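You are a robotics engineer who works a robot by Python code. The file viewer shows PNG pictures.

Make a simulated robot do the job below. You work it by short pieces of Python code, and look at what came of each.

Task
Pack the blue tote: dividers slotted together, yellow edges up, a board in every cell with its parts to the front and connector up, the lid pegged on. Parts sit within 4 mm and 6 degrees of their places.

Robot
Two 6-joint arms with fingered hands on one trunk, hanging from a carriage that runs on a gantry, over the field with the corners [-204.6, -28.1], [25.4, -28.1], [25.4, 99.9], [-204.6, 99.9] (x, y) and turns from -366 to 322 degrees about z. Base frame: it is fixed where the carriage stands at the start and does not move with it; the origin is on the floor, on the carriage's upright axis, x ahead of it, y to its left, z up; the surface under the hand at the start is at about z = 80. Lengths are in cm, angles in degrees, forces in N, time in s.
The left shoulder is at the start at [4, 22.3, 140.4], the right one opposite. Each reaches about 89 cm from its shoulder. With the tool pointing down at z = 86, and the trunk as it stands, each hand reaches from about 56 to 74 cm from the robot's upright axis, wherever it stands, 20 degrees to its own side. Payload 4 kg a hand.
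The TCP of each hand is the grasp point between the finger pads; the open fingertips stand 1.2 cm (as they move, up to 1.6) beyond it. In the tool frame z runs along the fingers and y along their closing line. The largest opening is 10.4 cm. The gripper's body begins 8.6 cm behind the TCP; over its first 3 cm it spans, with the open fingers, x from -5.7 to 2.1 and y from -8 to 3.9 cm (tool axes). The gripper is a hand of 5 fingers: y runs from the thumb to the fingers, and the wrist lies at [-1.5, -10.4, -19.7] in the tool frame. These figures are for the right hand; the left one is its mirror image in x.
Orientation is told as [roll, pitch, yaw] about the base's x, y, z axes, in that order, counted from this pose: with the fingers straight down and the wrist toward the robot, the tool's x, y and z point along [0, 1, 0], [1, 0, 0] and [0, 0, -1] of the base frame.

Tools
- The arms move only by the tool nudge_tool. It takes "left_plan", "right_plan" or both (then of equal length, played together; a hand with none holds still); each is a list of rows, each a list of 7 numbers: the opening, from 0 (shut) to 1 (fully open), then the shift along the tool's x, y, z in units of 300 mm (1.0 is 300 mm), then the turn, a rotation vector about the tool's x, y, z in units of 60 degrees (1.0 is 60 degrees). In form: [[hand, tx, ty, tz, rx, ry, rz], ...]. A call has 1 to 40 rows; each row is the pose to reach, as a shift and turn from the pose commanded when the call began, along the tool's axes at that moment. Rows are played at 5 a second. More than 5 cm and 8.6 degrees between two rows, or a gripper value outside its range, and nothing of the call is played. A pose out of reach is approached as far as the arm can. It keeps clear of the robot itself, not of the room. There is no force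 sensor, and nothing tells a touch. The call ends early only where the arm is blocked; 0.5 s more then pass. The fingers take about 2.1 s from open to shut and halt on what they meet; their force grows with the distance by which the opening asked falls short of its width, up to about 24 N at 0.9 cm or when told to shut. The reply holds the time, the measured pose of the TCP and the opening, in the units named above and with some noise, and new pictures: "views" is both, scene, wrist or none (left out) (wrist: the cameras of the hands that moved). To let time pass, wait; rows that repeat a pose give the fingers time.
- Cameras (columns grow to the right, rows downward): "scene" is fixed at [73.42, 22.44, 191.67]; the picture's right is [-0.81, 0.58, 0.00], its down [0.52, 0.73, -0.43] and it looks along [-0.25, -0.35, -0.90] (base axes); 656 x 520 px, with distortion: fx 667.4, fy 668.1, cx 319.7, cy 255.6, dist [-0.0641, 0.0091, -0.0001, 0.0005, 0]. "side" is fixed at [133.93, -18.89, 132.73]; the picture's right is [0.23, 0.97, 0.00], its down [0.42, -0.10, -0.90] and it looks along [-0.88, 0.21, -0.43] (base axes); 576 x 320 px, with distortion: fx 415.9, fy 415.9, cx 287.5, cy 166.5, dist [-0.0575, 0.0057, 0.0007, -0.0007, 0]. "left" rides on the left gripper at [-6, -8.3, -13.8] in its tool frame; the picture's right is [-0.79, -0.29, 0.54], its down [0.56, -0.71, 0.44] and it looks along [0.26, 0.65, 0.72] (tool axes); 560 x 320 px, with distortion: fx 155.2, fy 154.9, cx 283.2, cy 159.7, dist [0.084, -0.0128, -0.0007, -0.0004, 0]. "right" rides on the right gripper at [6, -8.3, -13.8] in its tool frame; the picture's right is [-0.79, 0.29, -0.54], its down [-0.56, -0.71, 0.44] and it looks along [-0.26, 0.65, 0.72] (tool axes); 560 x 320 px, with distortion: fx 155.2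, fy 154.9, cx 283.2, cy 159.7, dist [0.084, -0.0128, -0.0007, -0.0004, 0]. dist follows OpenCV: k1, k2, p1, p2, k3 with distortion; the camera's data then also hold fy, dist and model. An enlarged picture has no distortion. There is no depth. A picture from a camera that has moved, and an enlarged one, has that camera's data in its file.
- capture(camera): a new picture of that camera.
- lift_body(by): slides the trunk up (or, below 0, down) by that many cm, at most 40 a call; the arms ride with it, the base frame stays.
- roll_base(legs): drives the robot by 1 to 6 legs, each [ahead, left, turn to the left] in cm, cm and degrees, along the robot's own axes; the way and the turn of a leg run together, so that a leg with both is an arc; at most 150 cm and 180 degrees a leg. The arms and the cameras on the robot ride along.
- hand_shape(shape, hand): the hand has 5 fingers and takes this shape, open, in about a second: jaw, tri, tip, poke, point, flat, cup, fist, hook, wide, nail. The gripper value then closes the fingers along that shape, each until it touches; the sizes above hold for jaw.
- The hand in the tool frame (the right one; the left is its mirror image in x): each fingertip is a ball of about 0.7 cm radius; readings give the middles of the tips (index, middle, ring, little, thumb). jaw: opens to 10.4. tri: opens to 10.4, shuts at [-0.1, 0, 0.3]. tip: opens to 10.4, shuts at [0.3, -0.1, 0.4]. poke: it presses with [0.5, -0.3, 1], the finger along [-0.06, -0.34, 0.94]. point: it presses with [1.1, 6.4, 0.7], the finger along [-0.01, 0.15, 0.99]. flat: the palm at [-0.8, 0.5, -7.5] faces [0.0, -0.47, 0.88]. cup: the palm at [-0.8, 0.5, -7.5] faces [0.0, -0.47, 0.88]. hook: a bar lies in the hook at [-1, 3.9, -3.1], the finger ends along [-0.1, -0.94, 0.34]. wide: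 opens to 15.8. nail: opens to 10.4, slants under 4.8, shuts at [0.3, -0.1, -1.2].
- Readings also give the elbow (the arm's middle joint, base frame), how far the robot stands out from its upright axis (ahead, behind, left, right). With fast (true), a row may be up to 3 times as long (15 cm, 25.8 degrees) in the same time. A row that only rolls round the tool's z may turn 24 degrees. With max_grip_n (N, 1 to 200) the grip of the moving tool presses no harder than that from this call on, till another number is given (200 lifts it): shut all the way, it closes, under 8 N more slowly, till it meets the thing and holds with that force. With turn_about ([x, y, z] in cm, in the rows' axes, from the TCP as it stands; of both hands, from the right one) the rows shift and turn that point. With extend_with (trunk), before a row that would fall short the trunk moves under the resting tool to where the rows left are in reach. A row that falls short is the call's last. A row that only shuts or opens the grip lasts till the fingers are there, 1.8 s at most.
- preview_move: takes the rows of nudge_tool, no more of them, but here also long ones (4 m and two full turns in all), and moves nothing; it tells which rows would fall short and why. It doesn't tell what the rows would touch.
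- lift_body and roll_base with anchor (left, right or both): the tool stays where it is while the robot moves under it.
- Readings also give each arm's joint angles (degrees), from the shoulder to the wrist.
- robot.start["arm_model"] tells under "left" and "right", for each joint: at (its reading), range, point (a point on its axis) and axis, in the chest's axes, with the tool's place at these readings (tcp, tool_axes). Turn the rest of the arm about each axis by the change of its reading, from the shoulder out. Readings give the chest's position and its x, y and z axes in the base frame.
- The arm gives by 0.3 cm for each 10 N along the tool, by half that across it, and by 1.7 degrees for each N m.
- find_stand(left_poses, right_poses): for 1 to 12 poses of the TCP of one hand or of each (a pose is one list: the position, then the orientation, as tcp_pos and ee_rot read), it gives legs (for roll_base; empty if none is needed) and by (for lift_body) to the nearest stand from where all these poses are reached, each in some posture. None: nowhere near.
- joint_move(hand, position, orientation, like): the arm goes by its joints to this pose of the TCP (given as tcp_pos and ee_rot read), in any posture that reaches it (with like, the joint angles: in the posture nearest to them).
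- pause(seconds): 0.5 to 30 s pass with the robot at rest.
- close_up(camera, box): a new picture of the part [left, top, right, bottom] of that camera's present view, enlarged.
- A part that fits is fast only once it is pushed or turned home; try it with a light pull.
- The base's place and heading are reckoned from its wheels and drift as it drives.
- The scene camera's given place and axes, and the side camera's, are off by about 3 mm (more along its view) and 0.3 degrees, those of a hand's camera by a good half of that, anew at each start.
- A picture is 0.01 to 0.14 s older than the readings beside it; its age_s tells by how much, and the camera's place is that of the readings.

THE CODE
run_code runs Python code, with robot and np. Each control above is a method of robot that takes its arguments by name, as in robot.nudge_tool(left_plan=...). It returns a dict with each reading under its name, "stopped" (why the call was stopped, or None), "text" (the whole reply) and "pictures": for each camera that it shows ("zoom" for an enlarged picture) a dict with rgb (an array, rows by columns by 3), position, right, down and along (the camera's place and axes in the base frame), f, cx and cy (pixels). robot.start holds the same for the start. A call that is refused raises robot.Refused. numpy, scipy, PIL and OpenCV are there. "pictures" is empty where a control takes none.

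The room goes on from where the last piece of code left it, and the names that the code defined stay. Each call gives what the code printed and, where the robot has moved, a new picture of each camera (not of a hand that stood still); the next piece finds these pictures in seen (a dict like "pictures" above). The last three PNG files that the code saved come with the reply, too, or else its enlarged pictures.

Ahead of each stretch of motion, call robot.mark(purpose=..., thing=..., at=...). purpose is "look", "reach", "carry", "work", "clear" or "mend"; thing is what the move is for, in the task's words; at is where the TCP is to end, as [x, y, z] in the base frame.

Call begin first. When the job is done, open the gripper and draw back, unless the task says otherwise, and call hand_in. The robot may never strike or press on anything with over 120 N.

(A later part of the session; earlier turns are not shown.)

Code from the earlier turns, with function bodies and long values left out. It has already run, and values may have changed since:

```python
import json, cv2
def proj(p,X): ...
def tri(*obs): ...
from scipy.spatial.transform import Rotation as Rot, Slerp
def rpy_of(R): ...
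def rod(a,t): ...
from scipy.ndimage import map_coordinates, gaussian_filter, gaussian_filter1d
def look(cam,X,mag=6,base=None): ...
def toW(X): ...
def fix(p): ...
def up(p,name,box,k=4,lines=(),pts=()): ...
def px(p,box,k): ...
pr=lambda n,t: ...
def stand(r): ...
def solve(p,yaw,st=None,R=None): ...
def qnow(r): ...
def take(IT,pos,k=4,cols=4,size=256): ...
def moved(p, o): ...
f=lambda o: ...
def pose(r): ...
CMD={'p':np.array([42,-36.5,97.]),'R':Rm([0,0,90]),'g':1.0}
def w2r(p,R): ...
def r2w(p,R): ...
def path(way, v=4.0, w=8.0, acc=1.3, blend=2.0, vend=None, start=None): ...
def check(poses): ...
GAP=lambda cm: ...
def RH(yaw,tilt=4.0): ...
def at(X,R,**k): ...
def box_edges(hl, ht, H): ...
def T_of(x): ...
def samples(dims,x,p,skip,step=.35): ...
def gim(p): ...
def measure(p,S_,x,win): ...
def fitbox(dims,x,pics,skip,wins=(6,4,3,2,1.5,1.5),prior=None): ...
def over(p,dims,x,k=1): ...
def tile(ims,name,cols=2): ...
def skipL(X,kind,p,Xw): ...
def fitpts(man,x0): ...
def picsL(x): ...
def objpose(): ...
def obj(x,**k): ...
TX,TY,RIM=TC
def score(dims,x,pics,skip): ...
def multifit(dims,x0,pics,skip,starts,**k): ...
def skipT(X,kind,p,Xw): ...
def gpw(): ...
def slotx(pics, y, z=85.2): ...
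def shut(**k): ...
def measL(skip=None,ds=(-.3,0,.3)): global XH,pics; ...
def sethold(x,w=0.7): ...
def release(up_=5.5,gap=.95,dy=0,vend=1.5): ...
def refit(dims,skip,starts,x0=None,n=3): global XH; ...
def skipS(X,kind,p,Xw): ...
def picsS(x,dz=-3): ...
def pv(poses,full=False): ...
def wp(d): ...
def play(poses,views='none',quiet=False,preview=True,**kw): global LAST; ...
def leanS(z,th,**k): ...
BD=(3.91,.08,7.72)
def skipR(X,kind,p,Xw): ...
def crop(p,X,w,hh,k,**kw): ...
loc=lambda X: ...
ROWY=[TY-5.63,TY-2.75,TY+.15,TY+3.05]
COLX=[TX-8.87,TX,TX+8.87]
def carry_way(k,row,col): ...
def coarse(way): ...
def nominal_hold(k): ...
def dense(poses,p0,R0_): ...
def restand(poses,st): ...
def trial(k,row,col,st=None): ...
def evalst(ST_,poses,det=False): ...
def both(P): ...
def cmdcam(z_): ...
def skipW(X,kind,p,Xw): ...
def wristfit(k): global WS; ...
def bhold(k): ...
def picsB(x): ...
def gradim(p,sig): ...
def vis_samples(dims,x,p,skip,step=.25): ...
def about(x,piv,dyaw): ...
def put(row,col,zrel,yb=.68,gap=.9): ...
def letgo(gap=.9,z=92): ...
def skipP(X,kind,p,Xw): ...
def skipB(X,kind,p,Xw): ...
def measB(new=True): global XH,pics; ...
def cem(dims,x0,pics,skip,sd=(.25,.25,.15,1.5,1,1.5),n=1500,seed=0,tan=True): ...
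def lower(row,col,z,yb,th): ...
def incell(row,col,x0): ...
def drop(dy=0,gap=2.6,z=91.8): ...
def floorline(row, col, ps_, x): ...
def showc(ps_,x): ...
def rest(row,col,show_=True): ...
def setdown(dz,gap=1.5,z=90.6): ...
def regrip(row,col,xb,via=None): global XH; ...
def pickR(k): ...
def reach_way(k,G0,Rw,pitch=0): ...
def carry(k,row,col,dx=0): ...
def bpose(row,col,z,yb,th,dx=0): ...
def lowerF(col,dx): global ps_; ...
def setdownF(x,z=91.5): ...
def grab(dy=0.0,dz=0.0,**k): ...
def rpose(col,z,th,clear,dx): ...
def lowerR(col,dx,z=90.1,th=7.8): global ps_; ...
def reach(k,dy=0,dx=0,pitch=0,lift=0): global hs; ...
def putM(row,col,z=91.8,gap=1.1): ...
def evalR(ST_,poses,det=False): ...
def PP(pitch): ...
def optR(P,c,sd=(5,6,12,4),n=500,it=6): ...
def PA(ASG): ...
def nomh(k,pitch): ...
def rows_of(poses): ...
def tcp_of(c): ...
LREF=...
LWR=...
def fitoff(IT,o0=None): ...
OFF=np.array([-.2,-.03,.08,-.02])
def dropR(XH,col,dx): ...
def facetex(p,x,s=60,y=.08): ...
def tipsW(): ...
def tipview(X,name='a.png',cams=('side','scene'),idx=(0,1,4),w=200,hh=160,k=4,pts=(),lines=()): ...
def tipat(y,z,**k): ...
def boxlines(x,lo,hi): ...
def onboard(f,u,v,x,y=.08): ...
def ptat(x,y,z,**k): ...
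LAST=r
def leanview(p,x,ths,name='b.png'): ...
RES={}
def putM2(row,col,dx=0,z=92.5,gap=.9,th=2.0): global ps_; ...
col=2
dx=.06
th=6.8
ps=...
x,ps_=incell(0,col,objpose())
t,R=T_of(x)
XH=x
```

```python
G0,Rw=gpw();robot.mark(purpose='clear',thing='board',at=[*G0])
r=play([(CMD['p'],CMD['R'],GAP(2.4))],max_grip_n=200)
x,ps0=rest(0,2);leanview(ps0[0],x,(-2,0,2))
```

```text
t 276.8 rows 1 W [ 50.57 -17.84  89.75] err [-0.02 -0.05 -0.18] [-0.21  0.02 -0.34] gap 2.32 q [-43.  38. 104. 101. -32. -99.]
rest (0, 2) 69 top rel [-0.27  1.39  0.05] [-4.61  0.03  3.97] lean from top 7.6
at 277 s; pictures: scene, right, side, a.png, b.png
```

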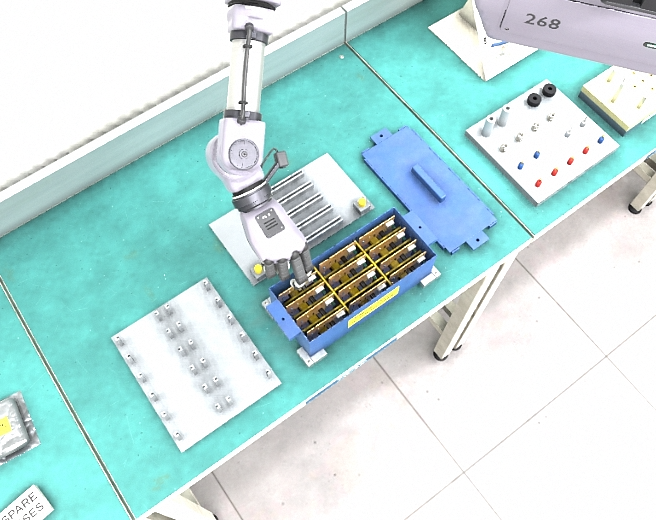

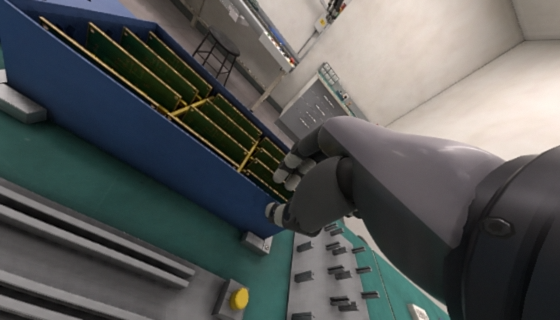

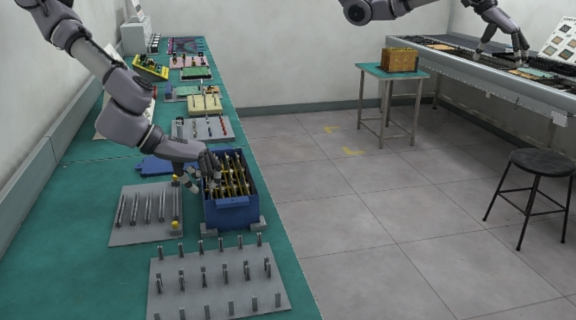

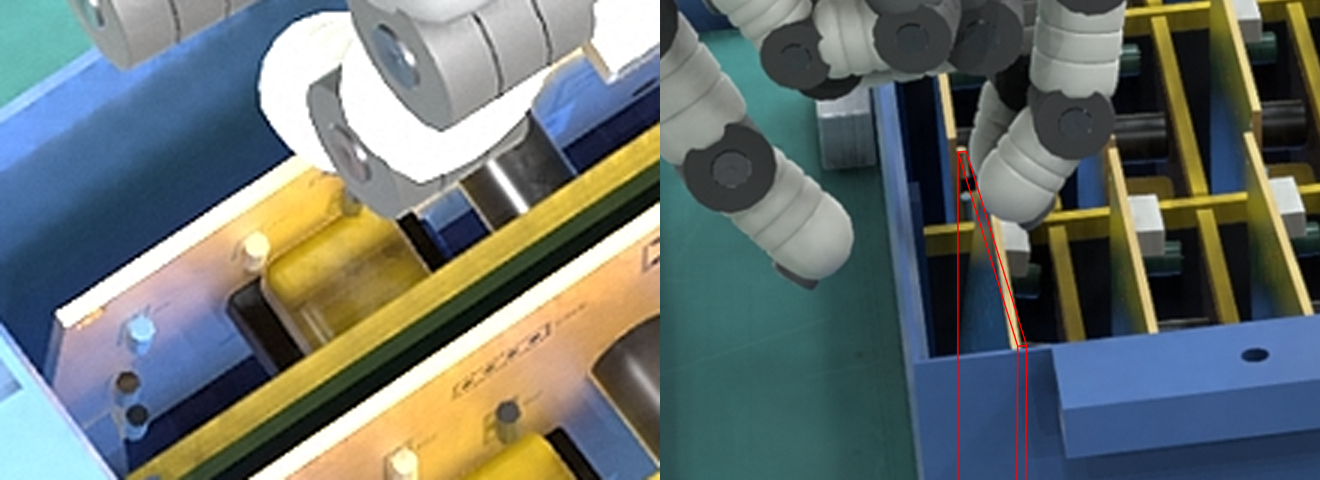

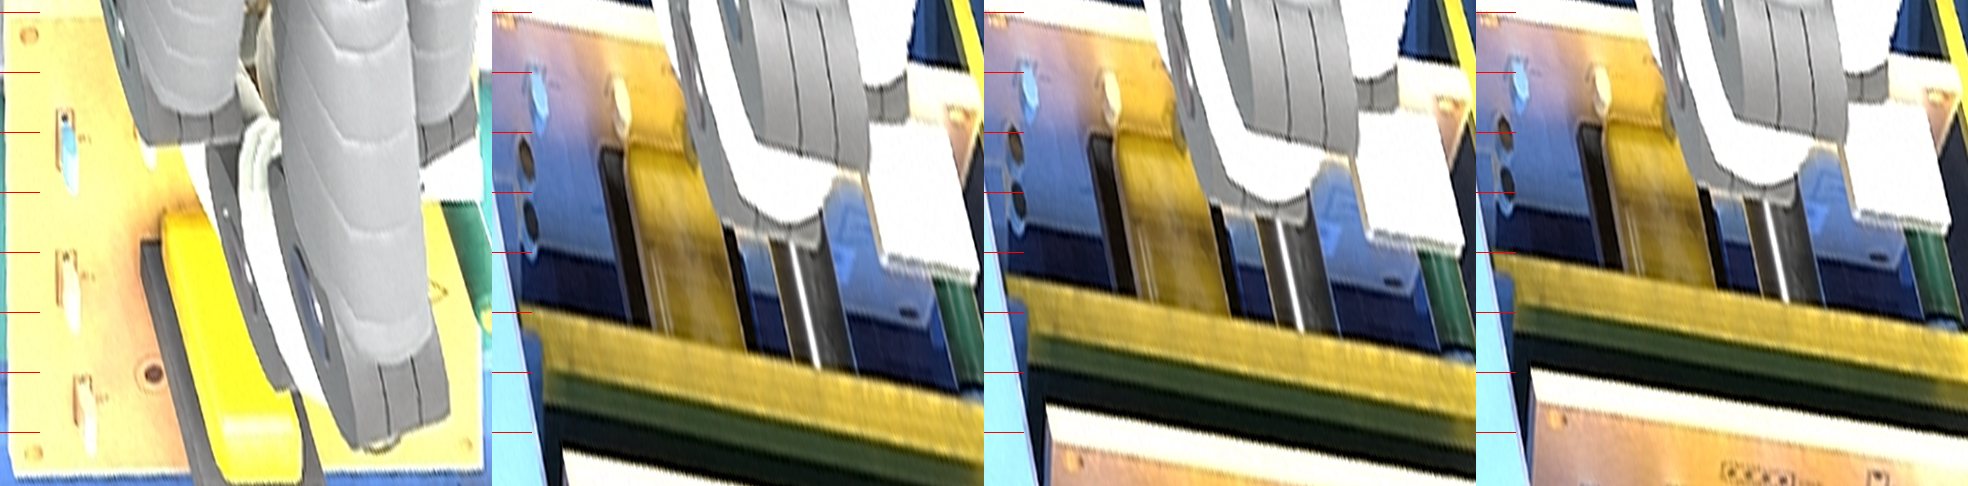

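```python
def sk0(X,kind,p,Xw):
    if p['cam']=='side': return kind!='top' or X[0]<-1 or X[0]>3.4
    if kind=='top': return -3<X[0]<1.2
    if kind=='bot': return X[0]<2
    return X[0]<0
x0=np.array([COLX[2]+.1,ROWY[0]+1.52,88.04,-10.5,0,0]);ps0=picsS(x0,-1)
x,s_=max([cem(BD,x0,ps0,sk0,sd=(.15,.12,.06,1,.3,1.5),n=800,seed=s_,tan=False) for s_ in range(3)],key=lambda a:a[1])
print(x-[COLX[2],ROWY[0],0,0,0,0],s_,'yb',(T_of(x)[1]@[0,-.08,-7.72]+x[:3])[1]-ROWY[0]);showc(ps0,x);XC0=x
pw_=moved(look('right',[COLX[2]-2,ROWY[0]+.5,88],5),OFF);ps1=fix(look('side',[TX+13,ROWY[0],88.4],6));ps2=fix(look('scene',[TX+13,ROWY[0],88.4],6))
tile([up(pw_,None,(0,0,pw_['rgb'].shape[1],pw_['rgb'].shape[0]),2)[:,200:900],crop(ps1,[TX+13,ROWY[0],88.4],100,90,7)[0],crop(ps2,[TX+13,ROWY[0],88.4],100,90,7)[0]],'b.png',3)
```

```text
[ -0.11   1.55  88.03 -11.15  -0.01   0.04] 38.8393319199272 yb -0.023600882598852735
at 277 s; pictures: a.png
```

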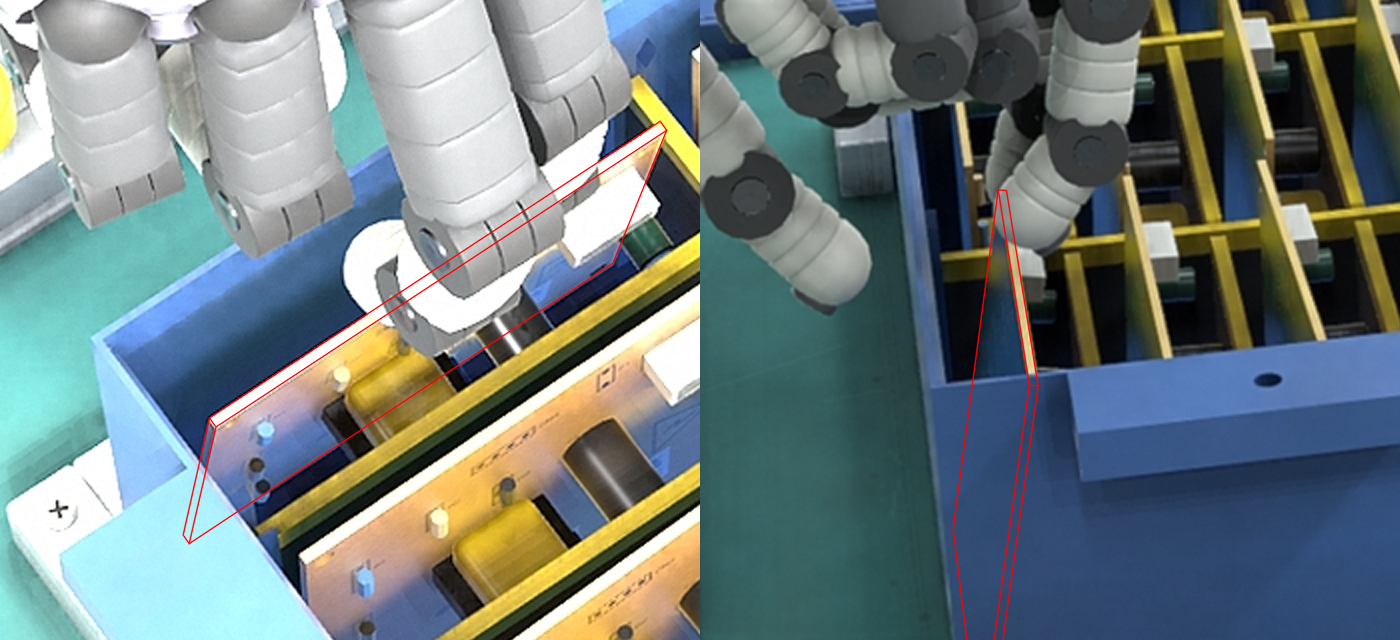

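View b.png

```text
The path b.png is not an absolute path, it should start with `/`. Maybe you meant /b.png?
```

```python
import os;print(os.getcwd())
Xr=[TX+4.8,ROWY[0]+.3,87];ps3=fix(look('scene',Xr,6))
c1=crop(ps1,[TX+13,ROWY[0],88.4],100,90,6,lines=[([TX+13.45,ROWY[0]-.3,RIM],[TX+9,ROWY[0]-.3,RIM]),([TX+13.45,ROWY[0],88.03],[TX+9,ROWY[0],88.03])])
c2=crop(ps2,[TX+13,ROWY[0],88.4],100,90,6,lines=[([TX+12,ROWY[0]-.3,RIM],[TX+11,ROWY[0]-.3,RIM]),([TX+12,ROWY[0],88.03],[TX+11,ROWY[0],88.03]),([TX+12,ROWY[0]-.18,RIM],[TX+11,ROWY[0]-.18,RIM])])
c3=crop(ps3,Xr,100,90,6,lines=boxlines(XC0,[-3.91,-.08,-7.72],[-3.9,.08,0])[8:])
tile([c1[0],c2[0],c3[0]],'c.png',3)
```

```text
/workdir/runs/start0
at 277 s; pictures: c.png
```

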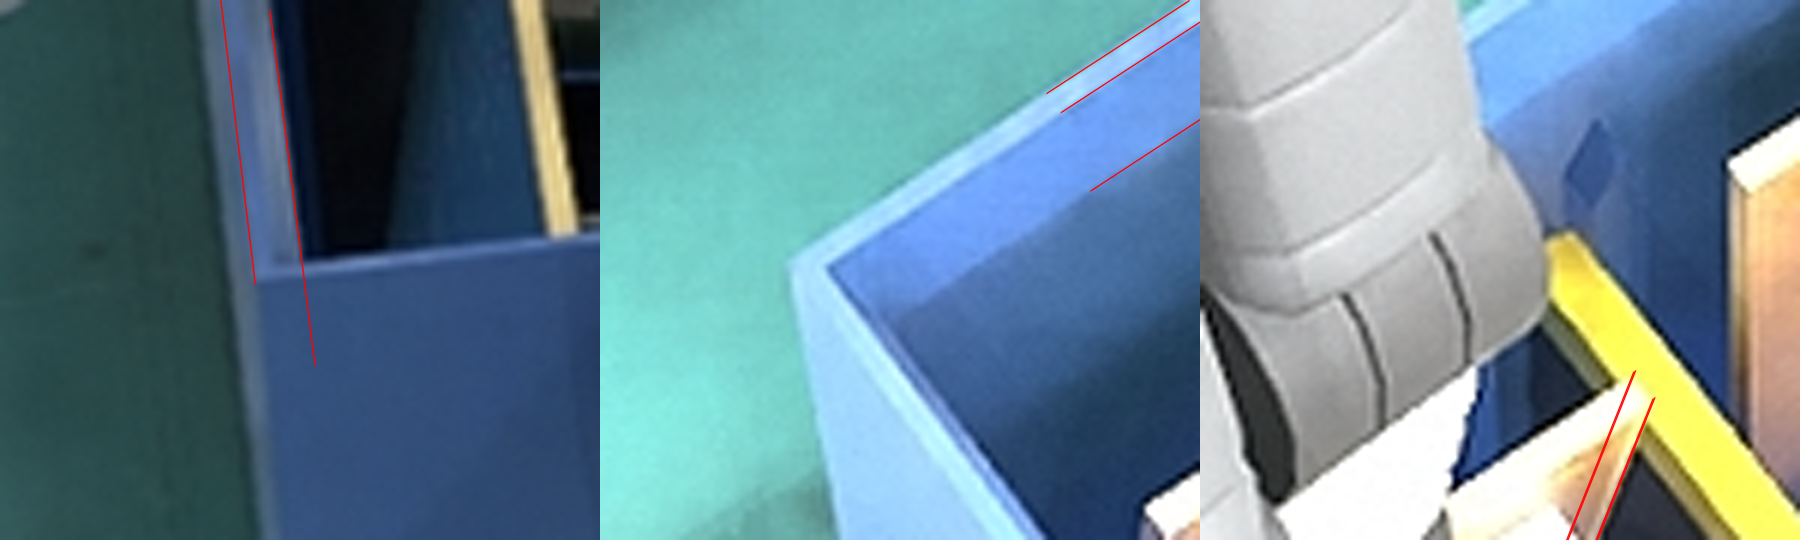

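```python
pw,Rw=r2w(CMD['p'],CMD['R']);tl=np.array(LAST['right_fingertips']);mid=(tl[0]+tl[1])/2
d=Rw@(tl[1]-tl[0]);d/=np.linalg.norm(d);ax=np.cross(d,[1,0,0]);R1=Rot.from_rotvec(ax/np.linalg.norm(ax)*np.arccos(d[0])).as_matrix()@Rw
print(rpy_of(Rw),rpy_of(R1),tipsW()-[COLX[2],ROWY[0],0])
def tipat(x,y,z,**k): return dict(p=np.array([COLX[2]+x,ROWY[0]+y,z])-R1@mid,R=R1,**k)
robot.mark(purpose='mend',thing='board',at=[*tipat(.2,.6,89)['p']])
ps=path([tipat(.2,2.47,89.3),tipat(.2,2.47,88.2),tipat(.2,1.6,87.95),tipat(.2,.78,87.9,v=.4)],v=.9,blend=.25);print(len(ps),check(ps));r=play(ps)
print(tipsW()-[COLX[2],ROWY[0],0],r['right_fingertips'])
XF=np.array([COLX[2]-.11,ROWY[0]+.08,88.18,0,0,0])
fv=tipview([COLX[2]+1,ROWY[0]+.3,88.2],lines=boxlines(XF,[-3.91,-.08,-1],[3.91,.08,0])[1:4:2])
```

```text
[ -6.53 -15.21  93.23] [ -1.74 -15.3   88.95] [[-1.07  1.89 90.06]
 [ 0.62  1.98 90.19]
 [ 1.77 -2.04 95.4 ]
 [ 3.37 -2.52 96.09]
 [-0.07 -1.78 89.11]]
6 (25.2, 0, [-41.0, 37.0, 102.0, 99.0, -34.0, -94.0])
t 278.4 rows 6 W [ 51.02 -19.05  87.79] err [ 0.12 -0.1   0.08] [ 0.   -0.05 -0.19] gap 2.38 q [ -39.   37.   96.  106.  -36. -100.]
[[-0.65  0.78 87.9 ]
 [ 1.07  0.97 87.92]
 [ 2.4  -3.31 93.01]
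 [ 4.02 -3.87 93.56]
 [ 0.08 -2.94 86.88]] [[0.74, 1.88, 0.3], [-0.97, 2.1, 0.39], [-2.57, -0.66, -5.59], [-4.22, -1.03, -6.22], [-0.06, -1.96, 0.33]]
side px/cm 104.98472984147625
scene px/cm 141.12500521205234
at 278 s; pictures: scene, right, side, a.png
```

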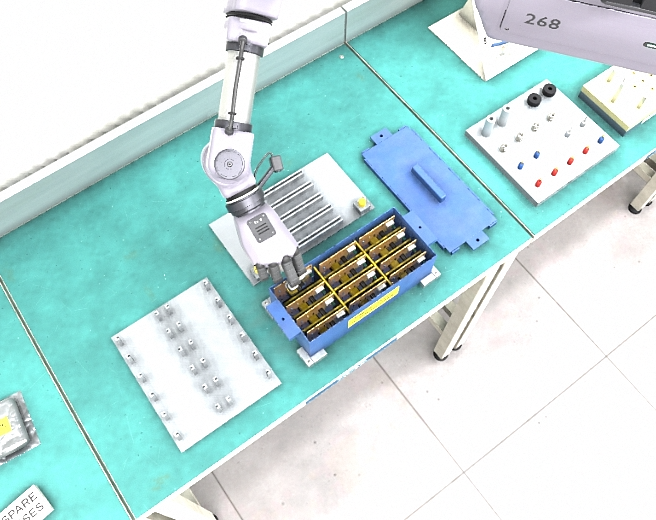

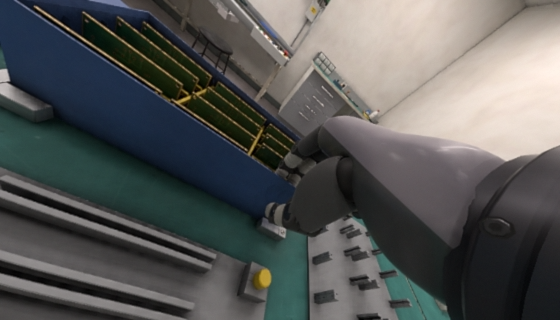

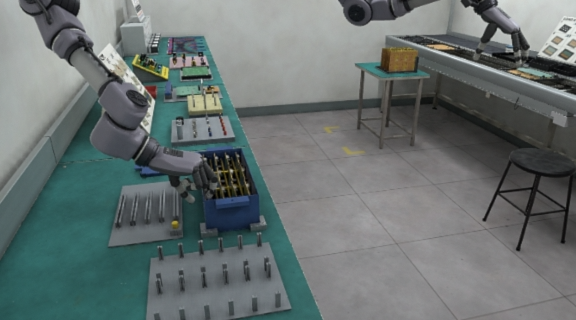

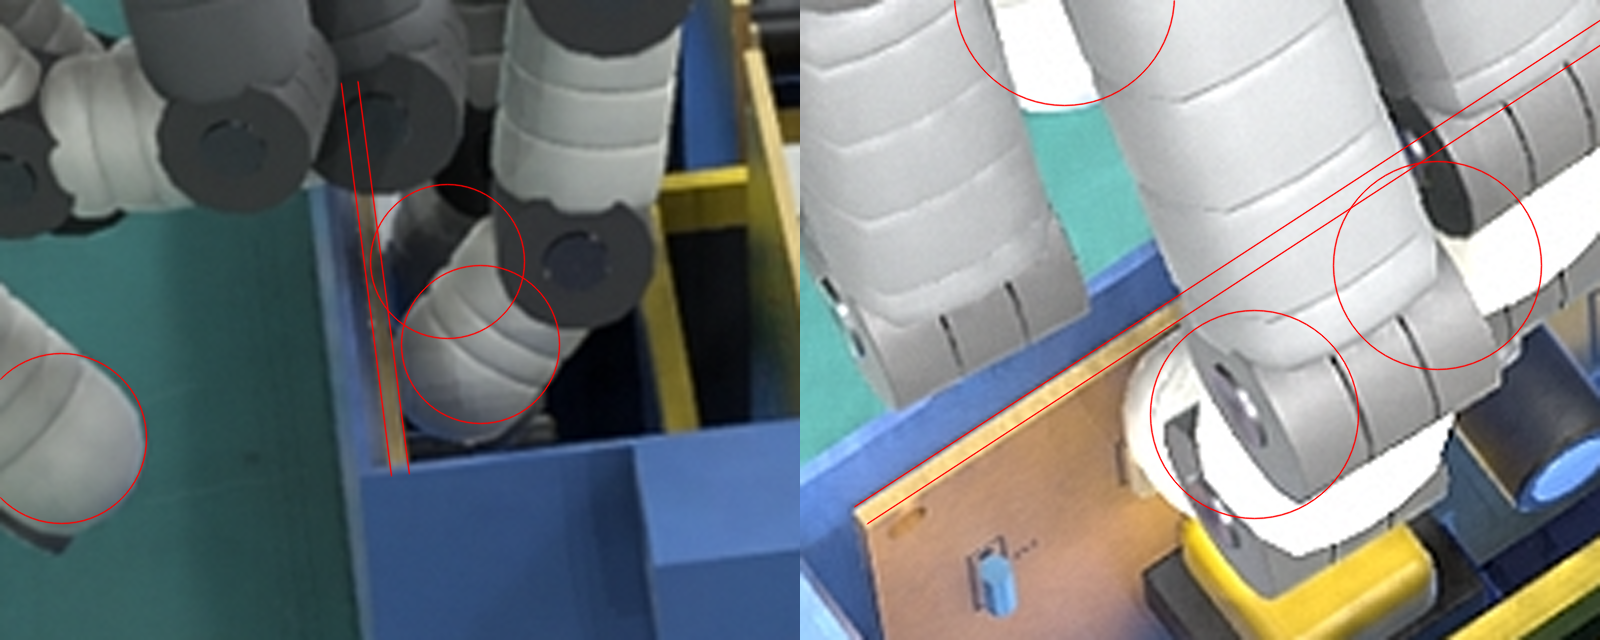

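```python
ps=path([tipat(.25,.72,88.25),tipat(.25,.64,88.65),tipat(.25,.53,89.1)],v=.35,blend=0);print(len(ps));r=play(ps)
print(tipsW()-[COLX[2],ROWY[0],0],r['right_fingertips'])
XF=np.array(rpose(2,89.15,12,0,-.05))
fv=tipview([COLX[2]+1,ROWY[0]+.3,88.2],lines=boxlines(XF,[-3.91,-.08,-1],[3.91,.08,0])[1:4:2])
```

```text
4
t 279.6 rows 4 W [ 50.94 -19.32  88.77] err [-0.01 -0.12 -0.14] [-0.1  -0.15 -0.01] gap 2.33 q [-41.  40.  99. 107. -34. -99.]
[[-0.6   0.53 89.1 ]
 [ 1.13  0.5  89.04]
 [ 2.45 -3.56 94.21]
 [ 4.07 -4.12 94.76]
 [ 0.13 -3.19 88.08]] [[0.74, 1.88, 0.3], [-0.99, 1.87, 0.41], [-2.57, -0.66, -5.59], [-4.22, -1.03, -6.22], [-0.06, -1.96, 0.33]]
side px/cm 104.98472984147625
scene px/cm 141.12500521205234
at 280 s; pictures: scene, right, side, a.png
```

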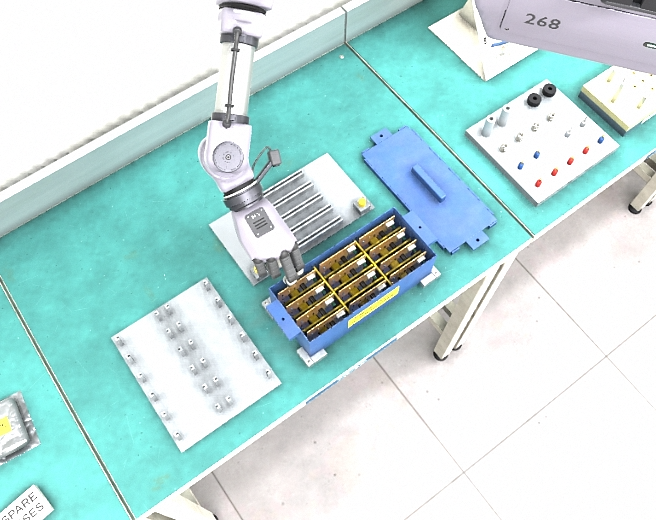

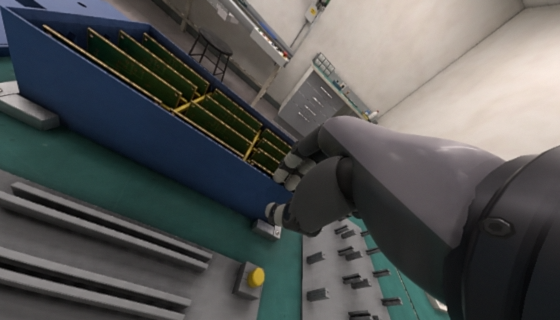

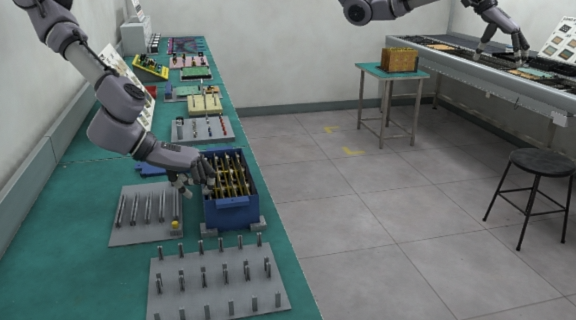

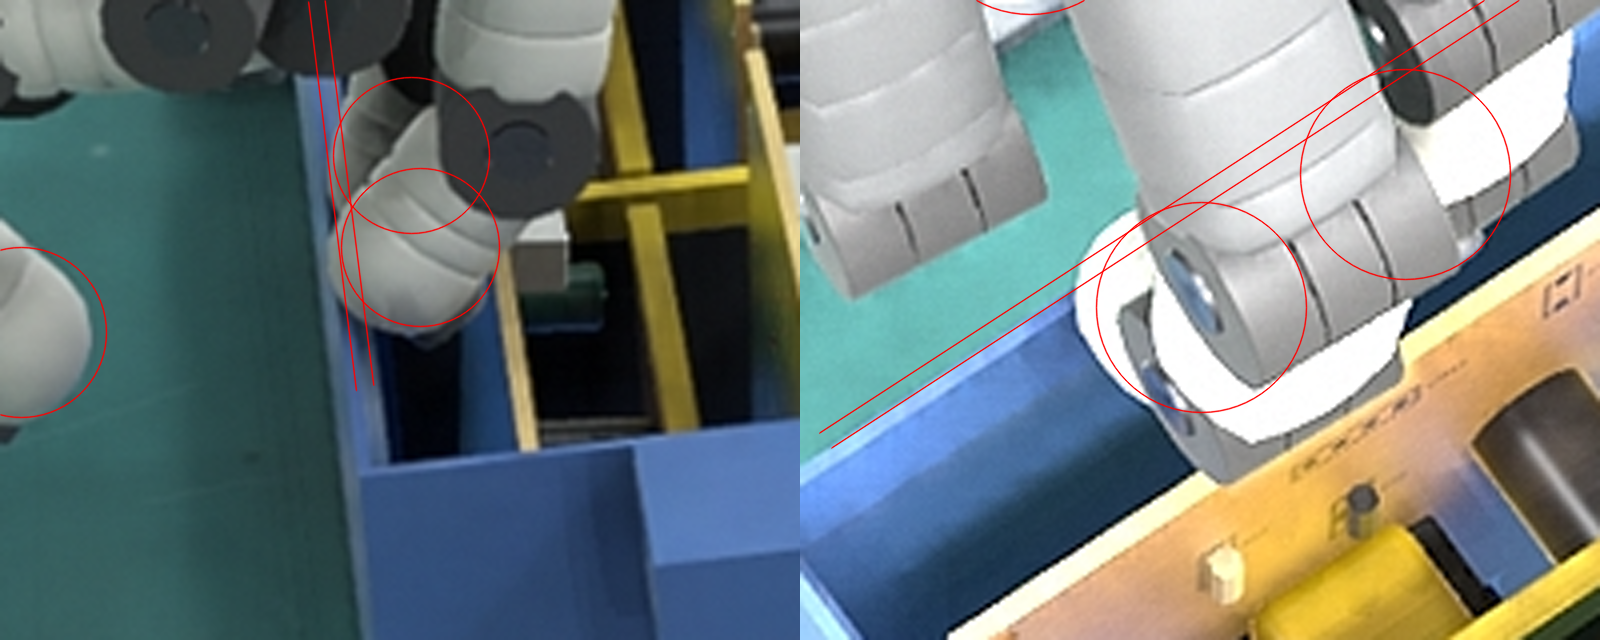

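```python
def sk0(X,kind,p,Xw):
    if p['cam']=='side': return kind!='top' or X[0]<-1 or X[0]>3.4
    if kind=='top': return 0.3<X[0]<1.5
    if kind=='bot': return True
    return X[0]<0 or X[2]<-3
x0=np.array([COLX[2]-.05,ROWY[0]+1.3,88.1,-6,0,0]);ps0=picsS(x0,-1)
x,s_=max([cem(BD,x0,ps0,sk0,sd=(.15,.15,.03,2,.2,2),n=800,seed=s_,tan=False) for s_ in range(3)],key=lambda a:a[1])
print(x-[COLX[2],ROWY[0],0,0,0,0],s_,'yb',(T_of(x)[1]@[0,-.08,-7.72]+x[:3])[1]-ROWY[0]);showc(ps0,x);XC0=x
leanview(ps0[0],x,(-7,-5.5,-4))
```

```text
[-0.1   1.25 88.1  -5.43 -0.   -0.23] 45.62120316258281 yb 0.44477942548906313
at 280 s; pictures: a.png, b.png
```

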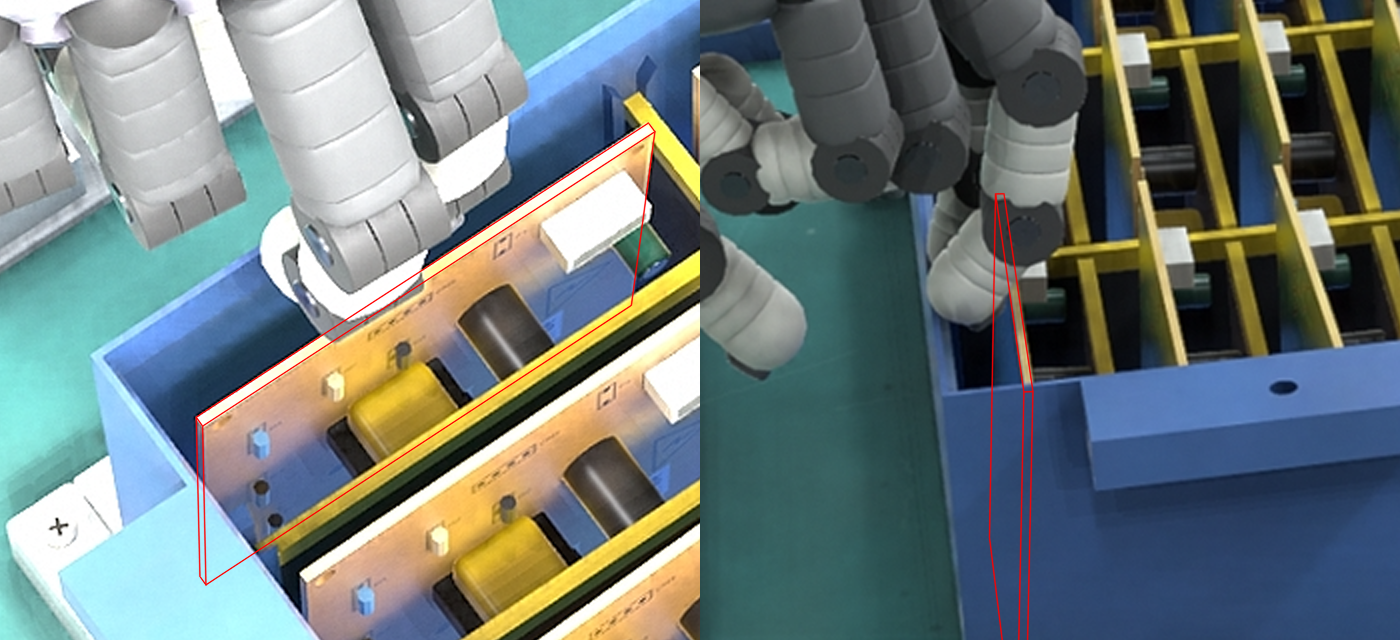

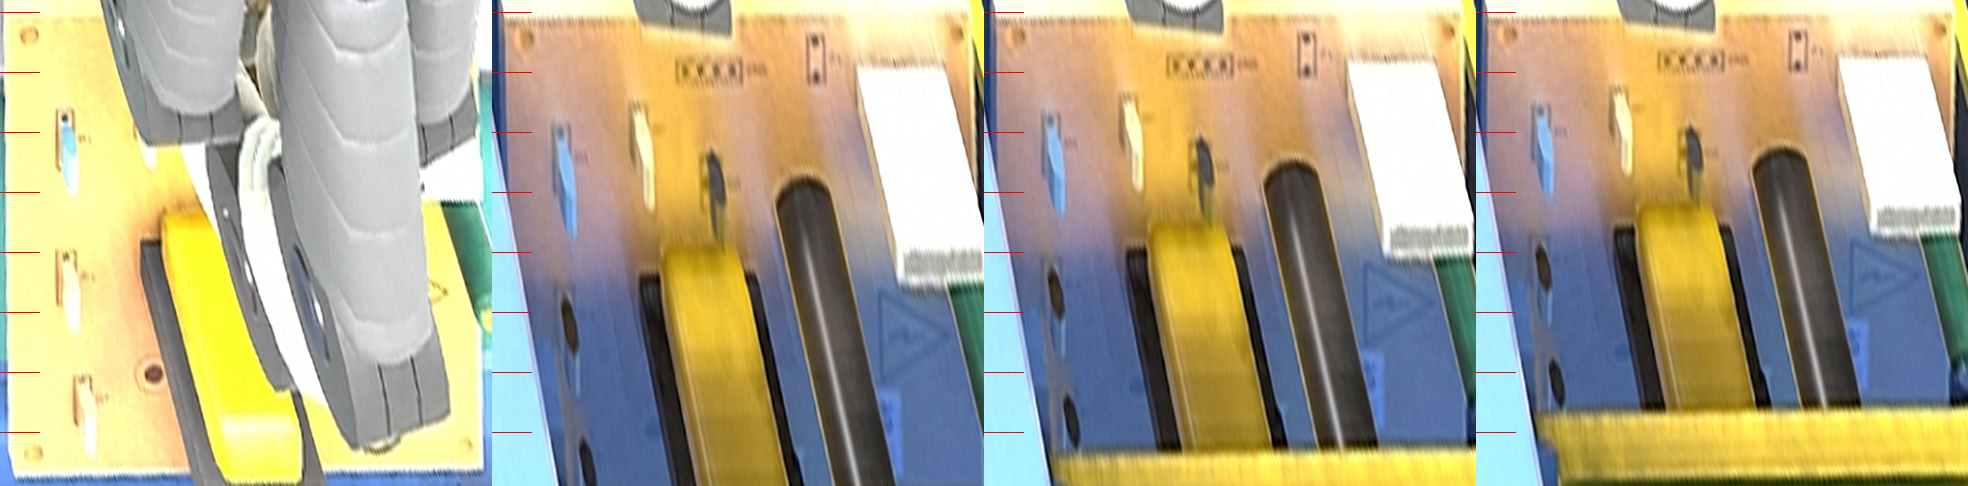

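```python
tile([np.asarray(p['rgb']) for p in LREF[:3]],'a.png',3)
tile([up(p,None,(0,0,p['rgb'].shape[1],p['rgb'].shape[0]),1) for p in LREF[5:]],'b.png',2)
tile([np.asarray(p['rgb']) for p in LREF[3:5]],'c.png',2)
print([p['rgb'].shape for p in LREF])
```

```text
[(521, 656, 3), (521, 656, 3), (521, 656, 3), (521, 656, 3), (521, 656, 3), (320, 576, 3), (320, 576, 3), (320, 576, 3), (320, 576, 3)]
at 280 s; pictures: a.png, b.png, c.png
```

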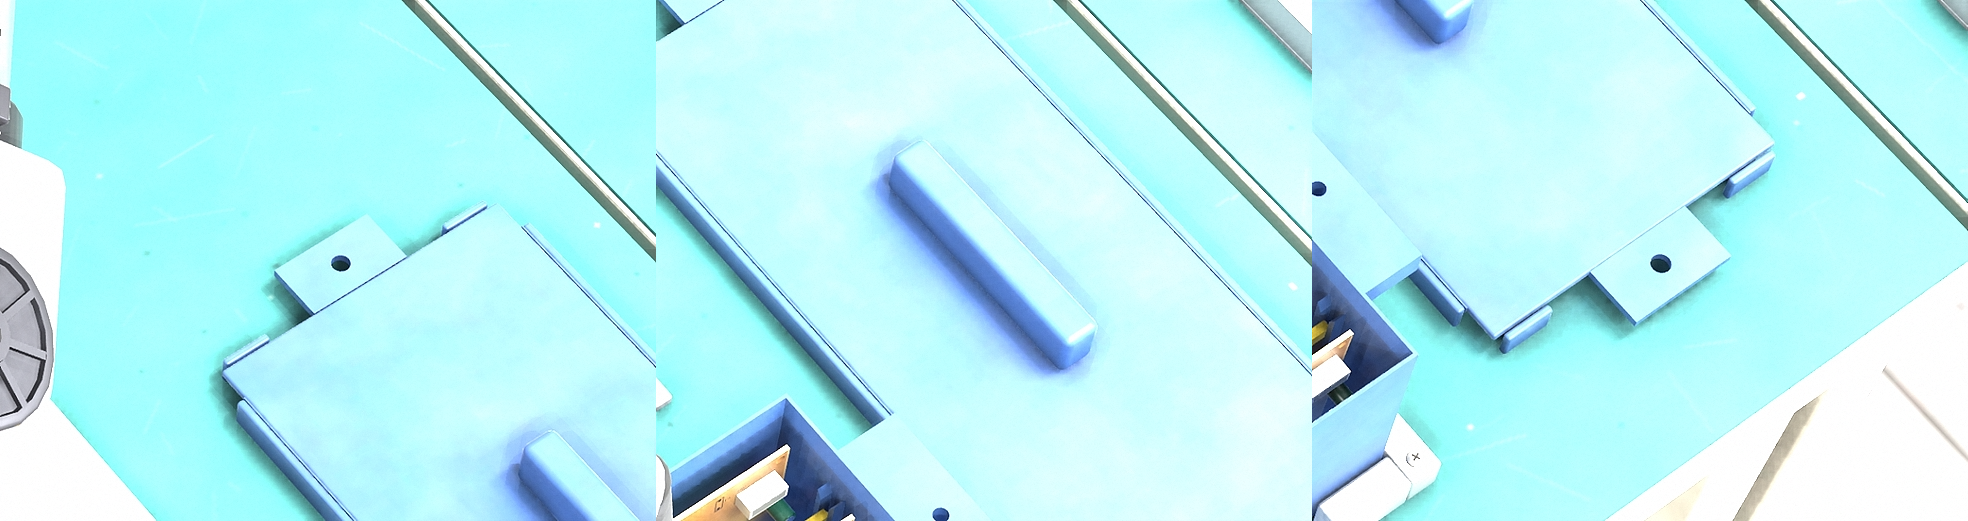

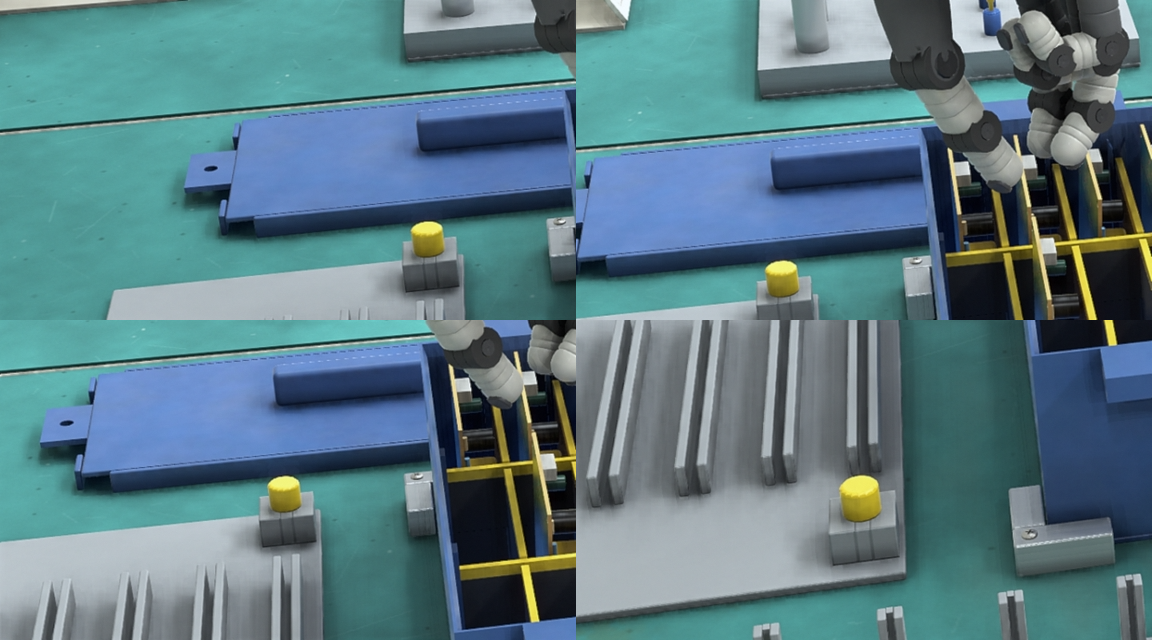

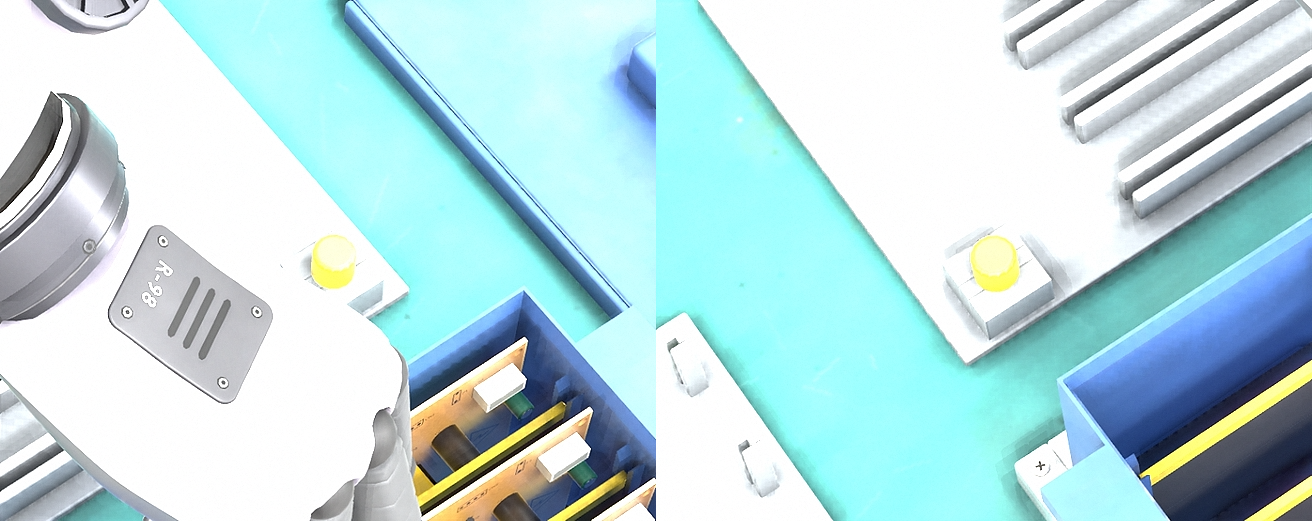

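```python
OFF0=np.array([-0.2,-0.03,0.07,-0.01]);W1=moved(LWR[1],OFF0);W0=moved(LWR[0],OFF0);W2=moved(LWR[2],OFF0)
print('h1',tri((LREF[0],340.5,263),(LREF[5],210,168.5)))
print('h2',tri((LREF[2],348.5,263.5),(W1,290,157.5)))
print('tab1 near',tri((LREF[0],274,272),(LREF[5],184.5,187)),'far',tri((LREF[0],368,215),(LREF[5],190,154)))
print('plate near',tri((LREF[0],223,374),(LREF[5],226,220)),'far',tri((LREF[0],497,205),(LREF[5],242,121)))
print('peg-',tri((LREF[3],334,254),(LREF[7],284.5,163.5)),tri((LREF[3],334,254),(W2,270,161)))
print('peg+',tri((LREF[4],338,257),(LREF[8],283.5,165)))
ims=[crop(LREF[5],[22,-34,80.7],120,90,6)[0],crop(LREF[0],[22,-34,80.7],120,90,6)[0],crop(LREF[5],[17,-25,82],120,90,6)[0],crop(LREF[2],[22,-8,80.7],120,90,6)[0]]
tile(ims,'a.png',2)
```

```text
h1 (array([ 17.11, -35.37,  81.23]), [0.007, 0.007])
h2 (array([17.11, -6.27, 81.3 ]), [0.019, 0.019])
tab1 near (array([ 19.19, -36.39,  81.3 ]), [0.019, 0.019]) far (array([ 15.09, -36.45,  81.21]), [0.049, 0.049])
plate near (array([ 23.  , -34.21,  81.1 ]), [0.018, 0.018]) far (array([ 11.21, -34.23,  81.11]), [0.035, 0.035])
peg- (array([ 30.28, -24.67,  83.09]), [0.014, 0.014]) (array([ 30.19, -24.74,  83.  ]), [0.041, 0.041])
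peg+ (array([ 53.75, -24.68,  83.11]), [0.021, 0.021])
at 280 s; pictures: a.png
```

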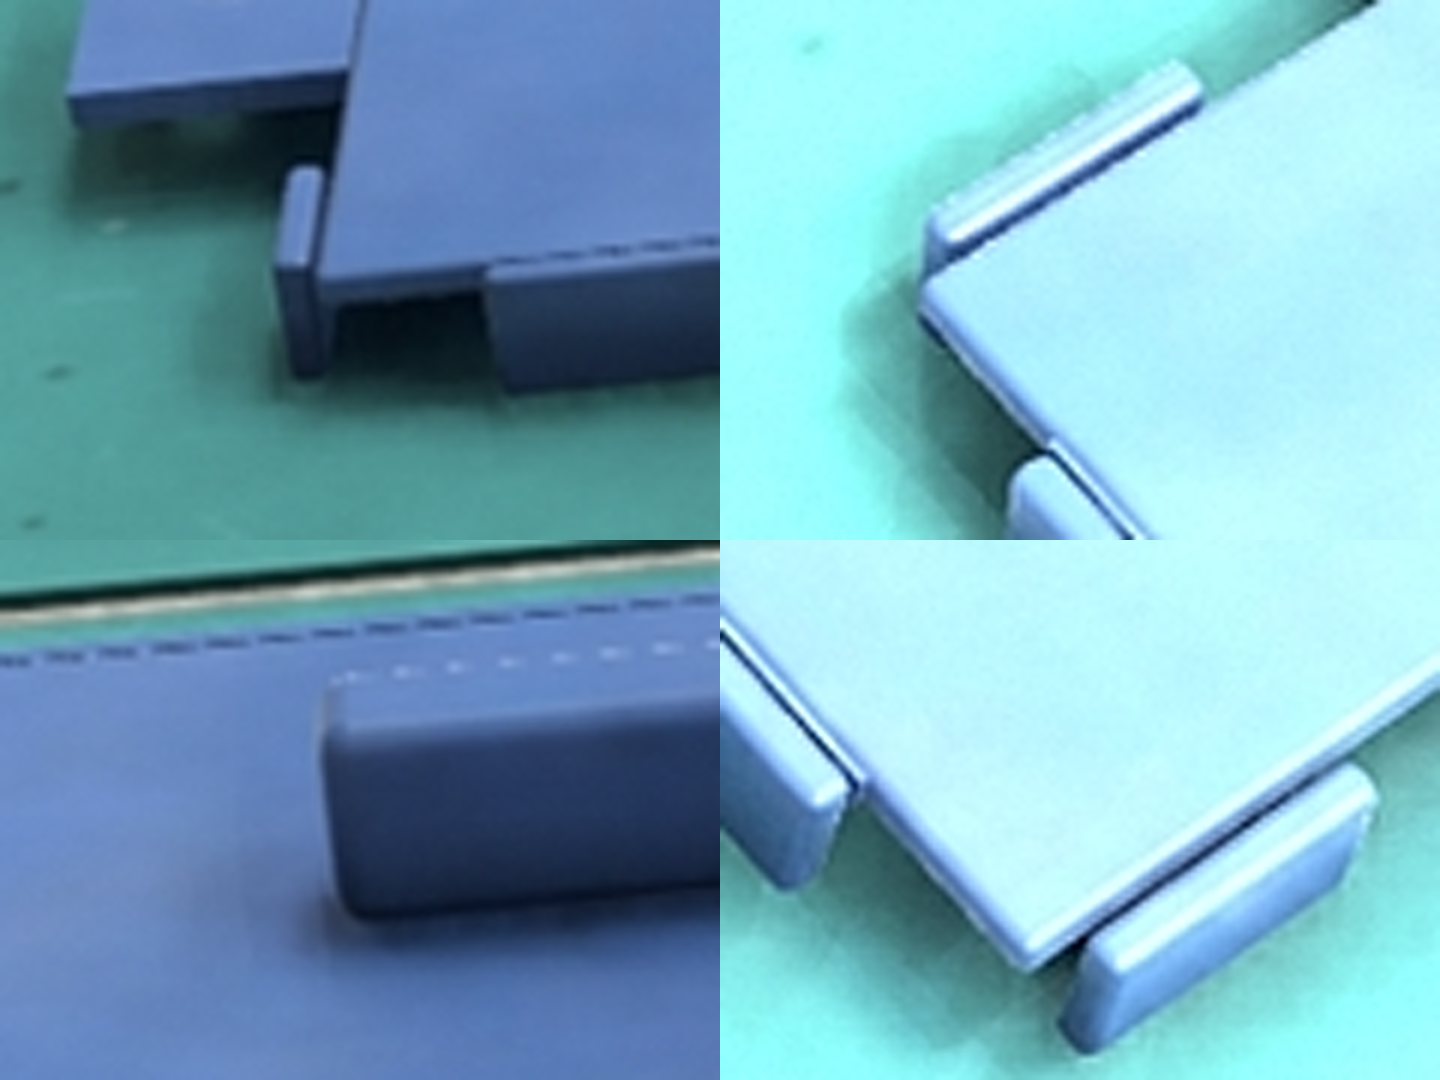

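```python
def tipat(col,row,x,y,z,R=None,**k):
    R=R1 if R is None else R
    return dict(p=np.array([COLX[col]+x,ROWY[row]+y,z])-R@mid,R=R,**k)
R1=rod([0,0,1],np.radians(2))@R1
print(rpy_of(R1))
way=[tipat(2,0,0,.6,89.6),tipat(1,0,0,.6,89.6),tipat(1,0,0,.6,88.7),tipat(0,0,0,.6,89.6),tipat(0,0,0,.6,88.7),tipat(0,1,0,.4,89.6),tipat(0,1,0,.6,88.6)]
ps=coarse(way);print(check(dense(ps,CMD['p'],CMD['R'])),pv(ps)[:300])
LID=np.array([17.11,-20.82,81.25]);PEG={'-':np.array([30.25,-24.69,83.1]),'+':np.array([53.74,-24.68,83.1])};HOLE={'-':np.array([TX-14.55,TY,RIM]),'+':np.array([TX+14.55,TY,RIM])}
def PL(y0,yp,ym):
    P=[([*LID[:2],z],RH(y0,2),y0) for z in(82.2,88)]+[([28,-19,93],RH(y0+35,2),y0+35)]+[([TX,TY,z],RH(y0+90,2),y0+90) for z in(89.8,93)]
    for s,yw in(('+',yp),('-',ym)):
        P+=[([*PEG[s][:2],z],RH(yw,2),yw) for z in(82.5,92)]+[([*HOLE[s][:2],z],RH(yw,2),yw) for z in(89.4,93)]
    return P
for y0,yp,ym in[(3,90,90),(3,90,60),(3,60,45),(3,45,20)]:
    print(y0,yp,ym,[optR(PL(y0,yp,ym),c,sd=(7,7,14,0),n=400) for c in([0,12,0,151.3],[-8,5,15,151.3])],optR(PL(y0,yp,ym),[-5,12,5,147],sd=(7,7,14,4),n=400))
```

```text
[ -1.74 -15.3   90.95]
(7.0, 5, [-59.0, 23.0, 110.0, 96.0, -32.0, -109.0]) every row is in reach
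right fingertips at the last pose, as now bent (base frame): [[32.6, -14.3, 88.2], [34.3, -14.3, 88.3], [35.7, -18.3, 93.5], [37.3, -18.8, 94.0], [33.3, -18.1, 87.3]]
3 90 90 [(array([ -1.38,  -4.1 ,  27.26, 151.3 ]), np.float64(8.595912030065598)), (array([ -1.13,  -4.02,  26.33, 151.3 ]), np.float64(8.537815490192433))] (array([  1.77,   4.3 ,   0.64, 142.78]), np.float64(8.40685470534985))
3 90 60 [(array([ -1.57,  -4.17,  28.05, 151.3 ]), np.float64(8.504273808718878)), (array([ -0.98,  -3.97,  26.15, 151.3 ]), np.float64(8.56195464442731))] (array([ -1.38,   3.82,   5.83, 141.43]), np.float64(8.424543393975085))
3 60 45 [(array([ -7.76,  -3.46,  32.34, 151.3 ]), np.float64(12.593339834400423)), (array([ -7.67,  -3.47,  32.23, 151.3 ]), np.float64(12.46158425192357))] (array([-11.79,   0.41,  21.51, 142.57]), np.float64(14.861232058322708))
3 45 20 [(array([ 12.31,  14.39, -13.93, 151.3 ]), np.float64(10.80417684357325)), (array([ -8.95,  -0.68,  27.84, 151.3 ]), np.float64(9.332260381581676))] (array([ -5.98,   8.93,   5.62, 143.25]), np.float64(15.051271862986027))
at 280 s; pictures: scene, side
```

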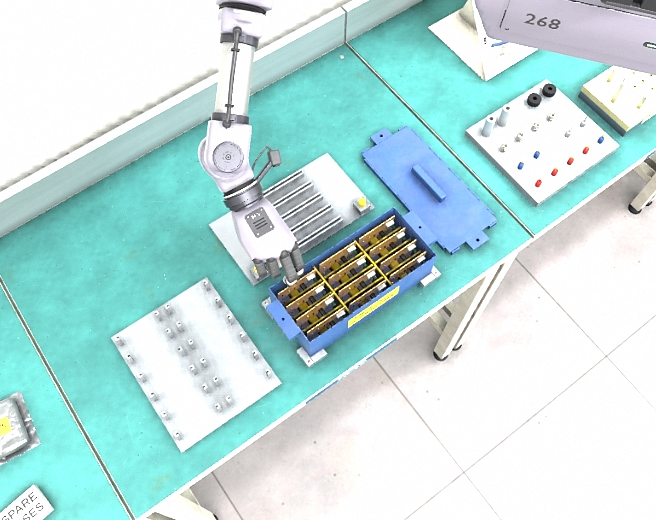

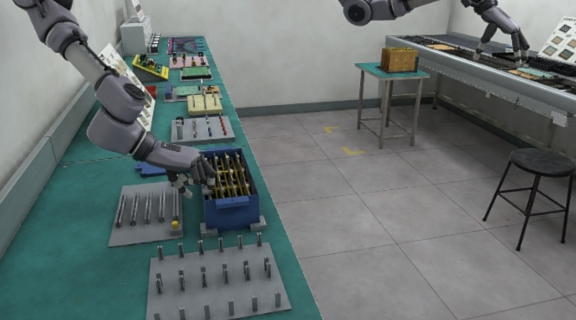

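```python
mid=(np.array([.74,1.9,.36])+np.array([-.99,1.88,.4]))/2
robot.mark(purpose='mend',thing='board',at=[*tipat(1,0,0,.8,88.9)['p']])
ps=path([tipat(2,0,0,.65,89.7),tipat(1,0,0,.66,89.7),tipat(1,0,0,.66,88.92,v=.5),tipat(1,0,0,.8,88.9,v=.3)],v=3,blend=.15);print(len(ps));r=play(ps)
def topy(row,col):
    # the top edge's place, seen by the side camera at the near end
    X=np.array([COLX[col]+2.8,ROWY[row]+1.05,88.13]);p=fix(look('side',X,6));im=np.asarray(p['rgb'],np.float32);ys=np.arange(.5,1.7,.005);out=[]
    for xx in(3.0,2.4,-2.6,-3.2):
        uv=proj(p,np.stack([ys*0+COLX[col]+xx,ys+ROWY[row],ys*0+88.13],1)).astype(np.float32);v=cv2.remap(im,uv[None,:,0],uv[None,:,1],cv2.INTER_CUBIC)[0]
        s=gaussian_filter1d(2*v[:,0]-v[:,2]*.7,8);out.append(round(float(ys[np.argmax(s)]),2))
    return out
print(topy(0,1),topy(0,0),topy(1,0),topy(1,1),topy(2,1))
fv=tipview([COLX[1]+1,ROWY[0]+.8,88.4],lines=boxlines(RES[0,1]*[1,1,1,0,0,0],[-3.91,-.08,-1],[3.91,.08,0])[1:4:2])
```

```text
7
t 281.3 rows 7 W [ 41.83 -18.99  88.59] err [-0.05 -0.05 -0.17] [ 0.1  -0.05 -0.19] gap 2.46 q [ -50.   32.  106.  101.  -32. -103.]
[0.99, 0.99, 0.71, 0.95] [1.52, 1.57, 1.04, 0.88] [1.05, 1.05, 1.08, 1.08] [1.08, 1.09, 1.12, 1.13] [1.11, 1.11, 1.11, 1.11]
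side px/cm 98.0194861901673
scene px/cm 139.72503492391152
at 281 s; pictures: scene, right, side, a.png
```

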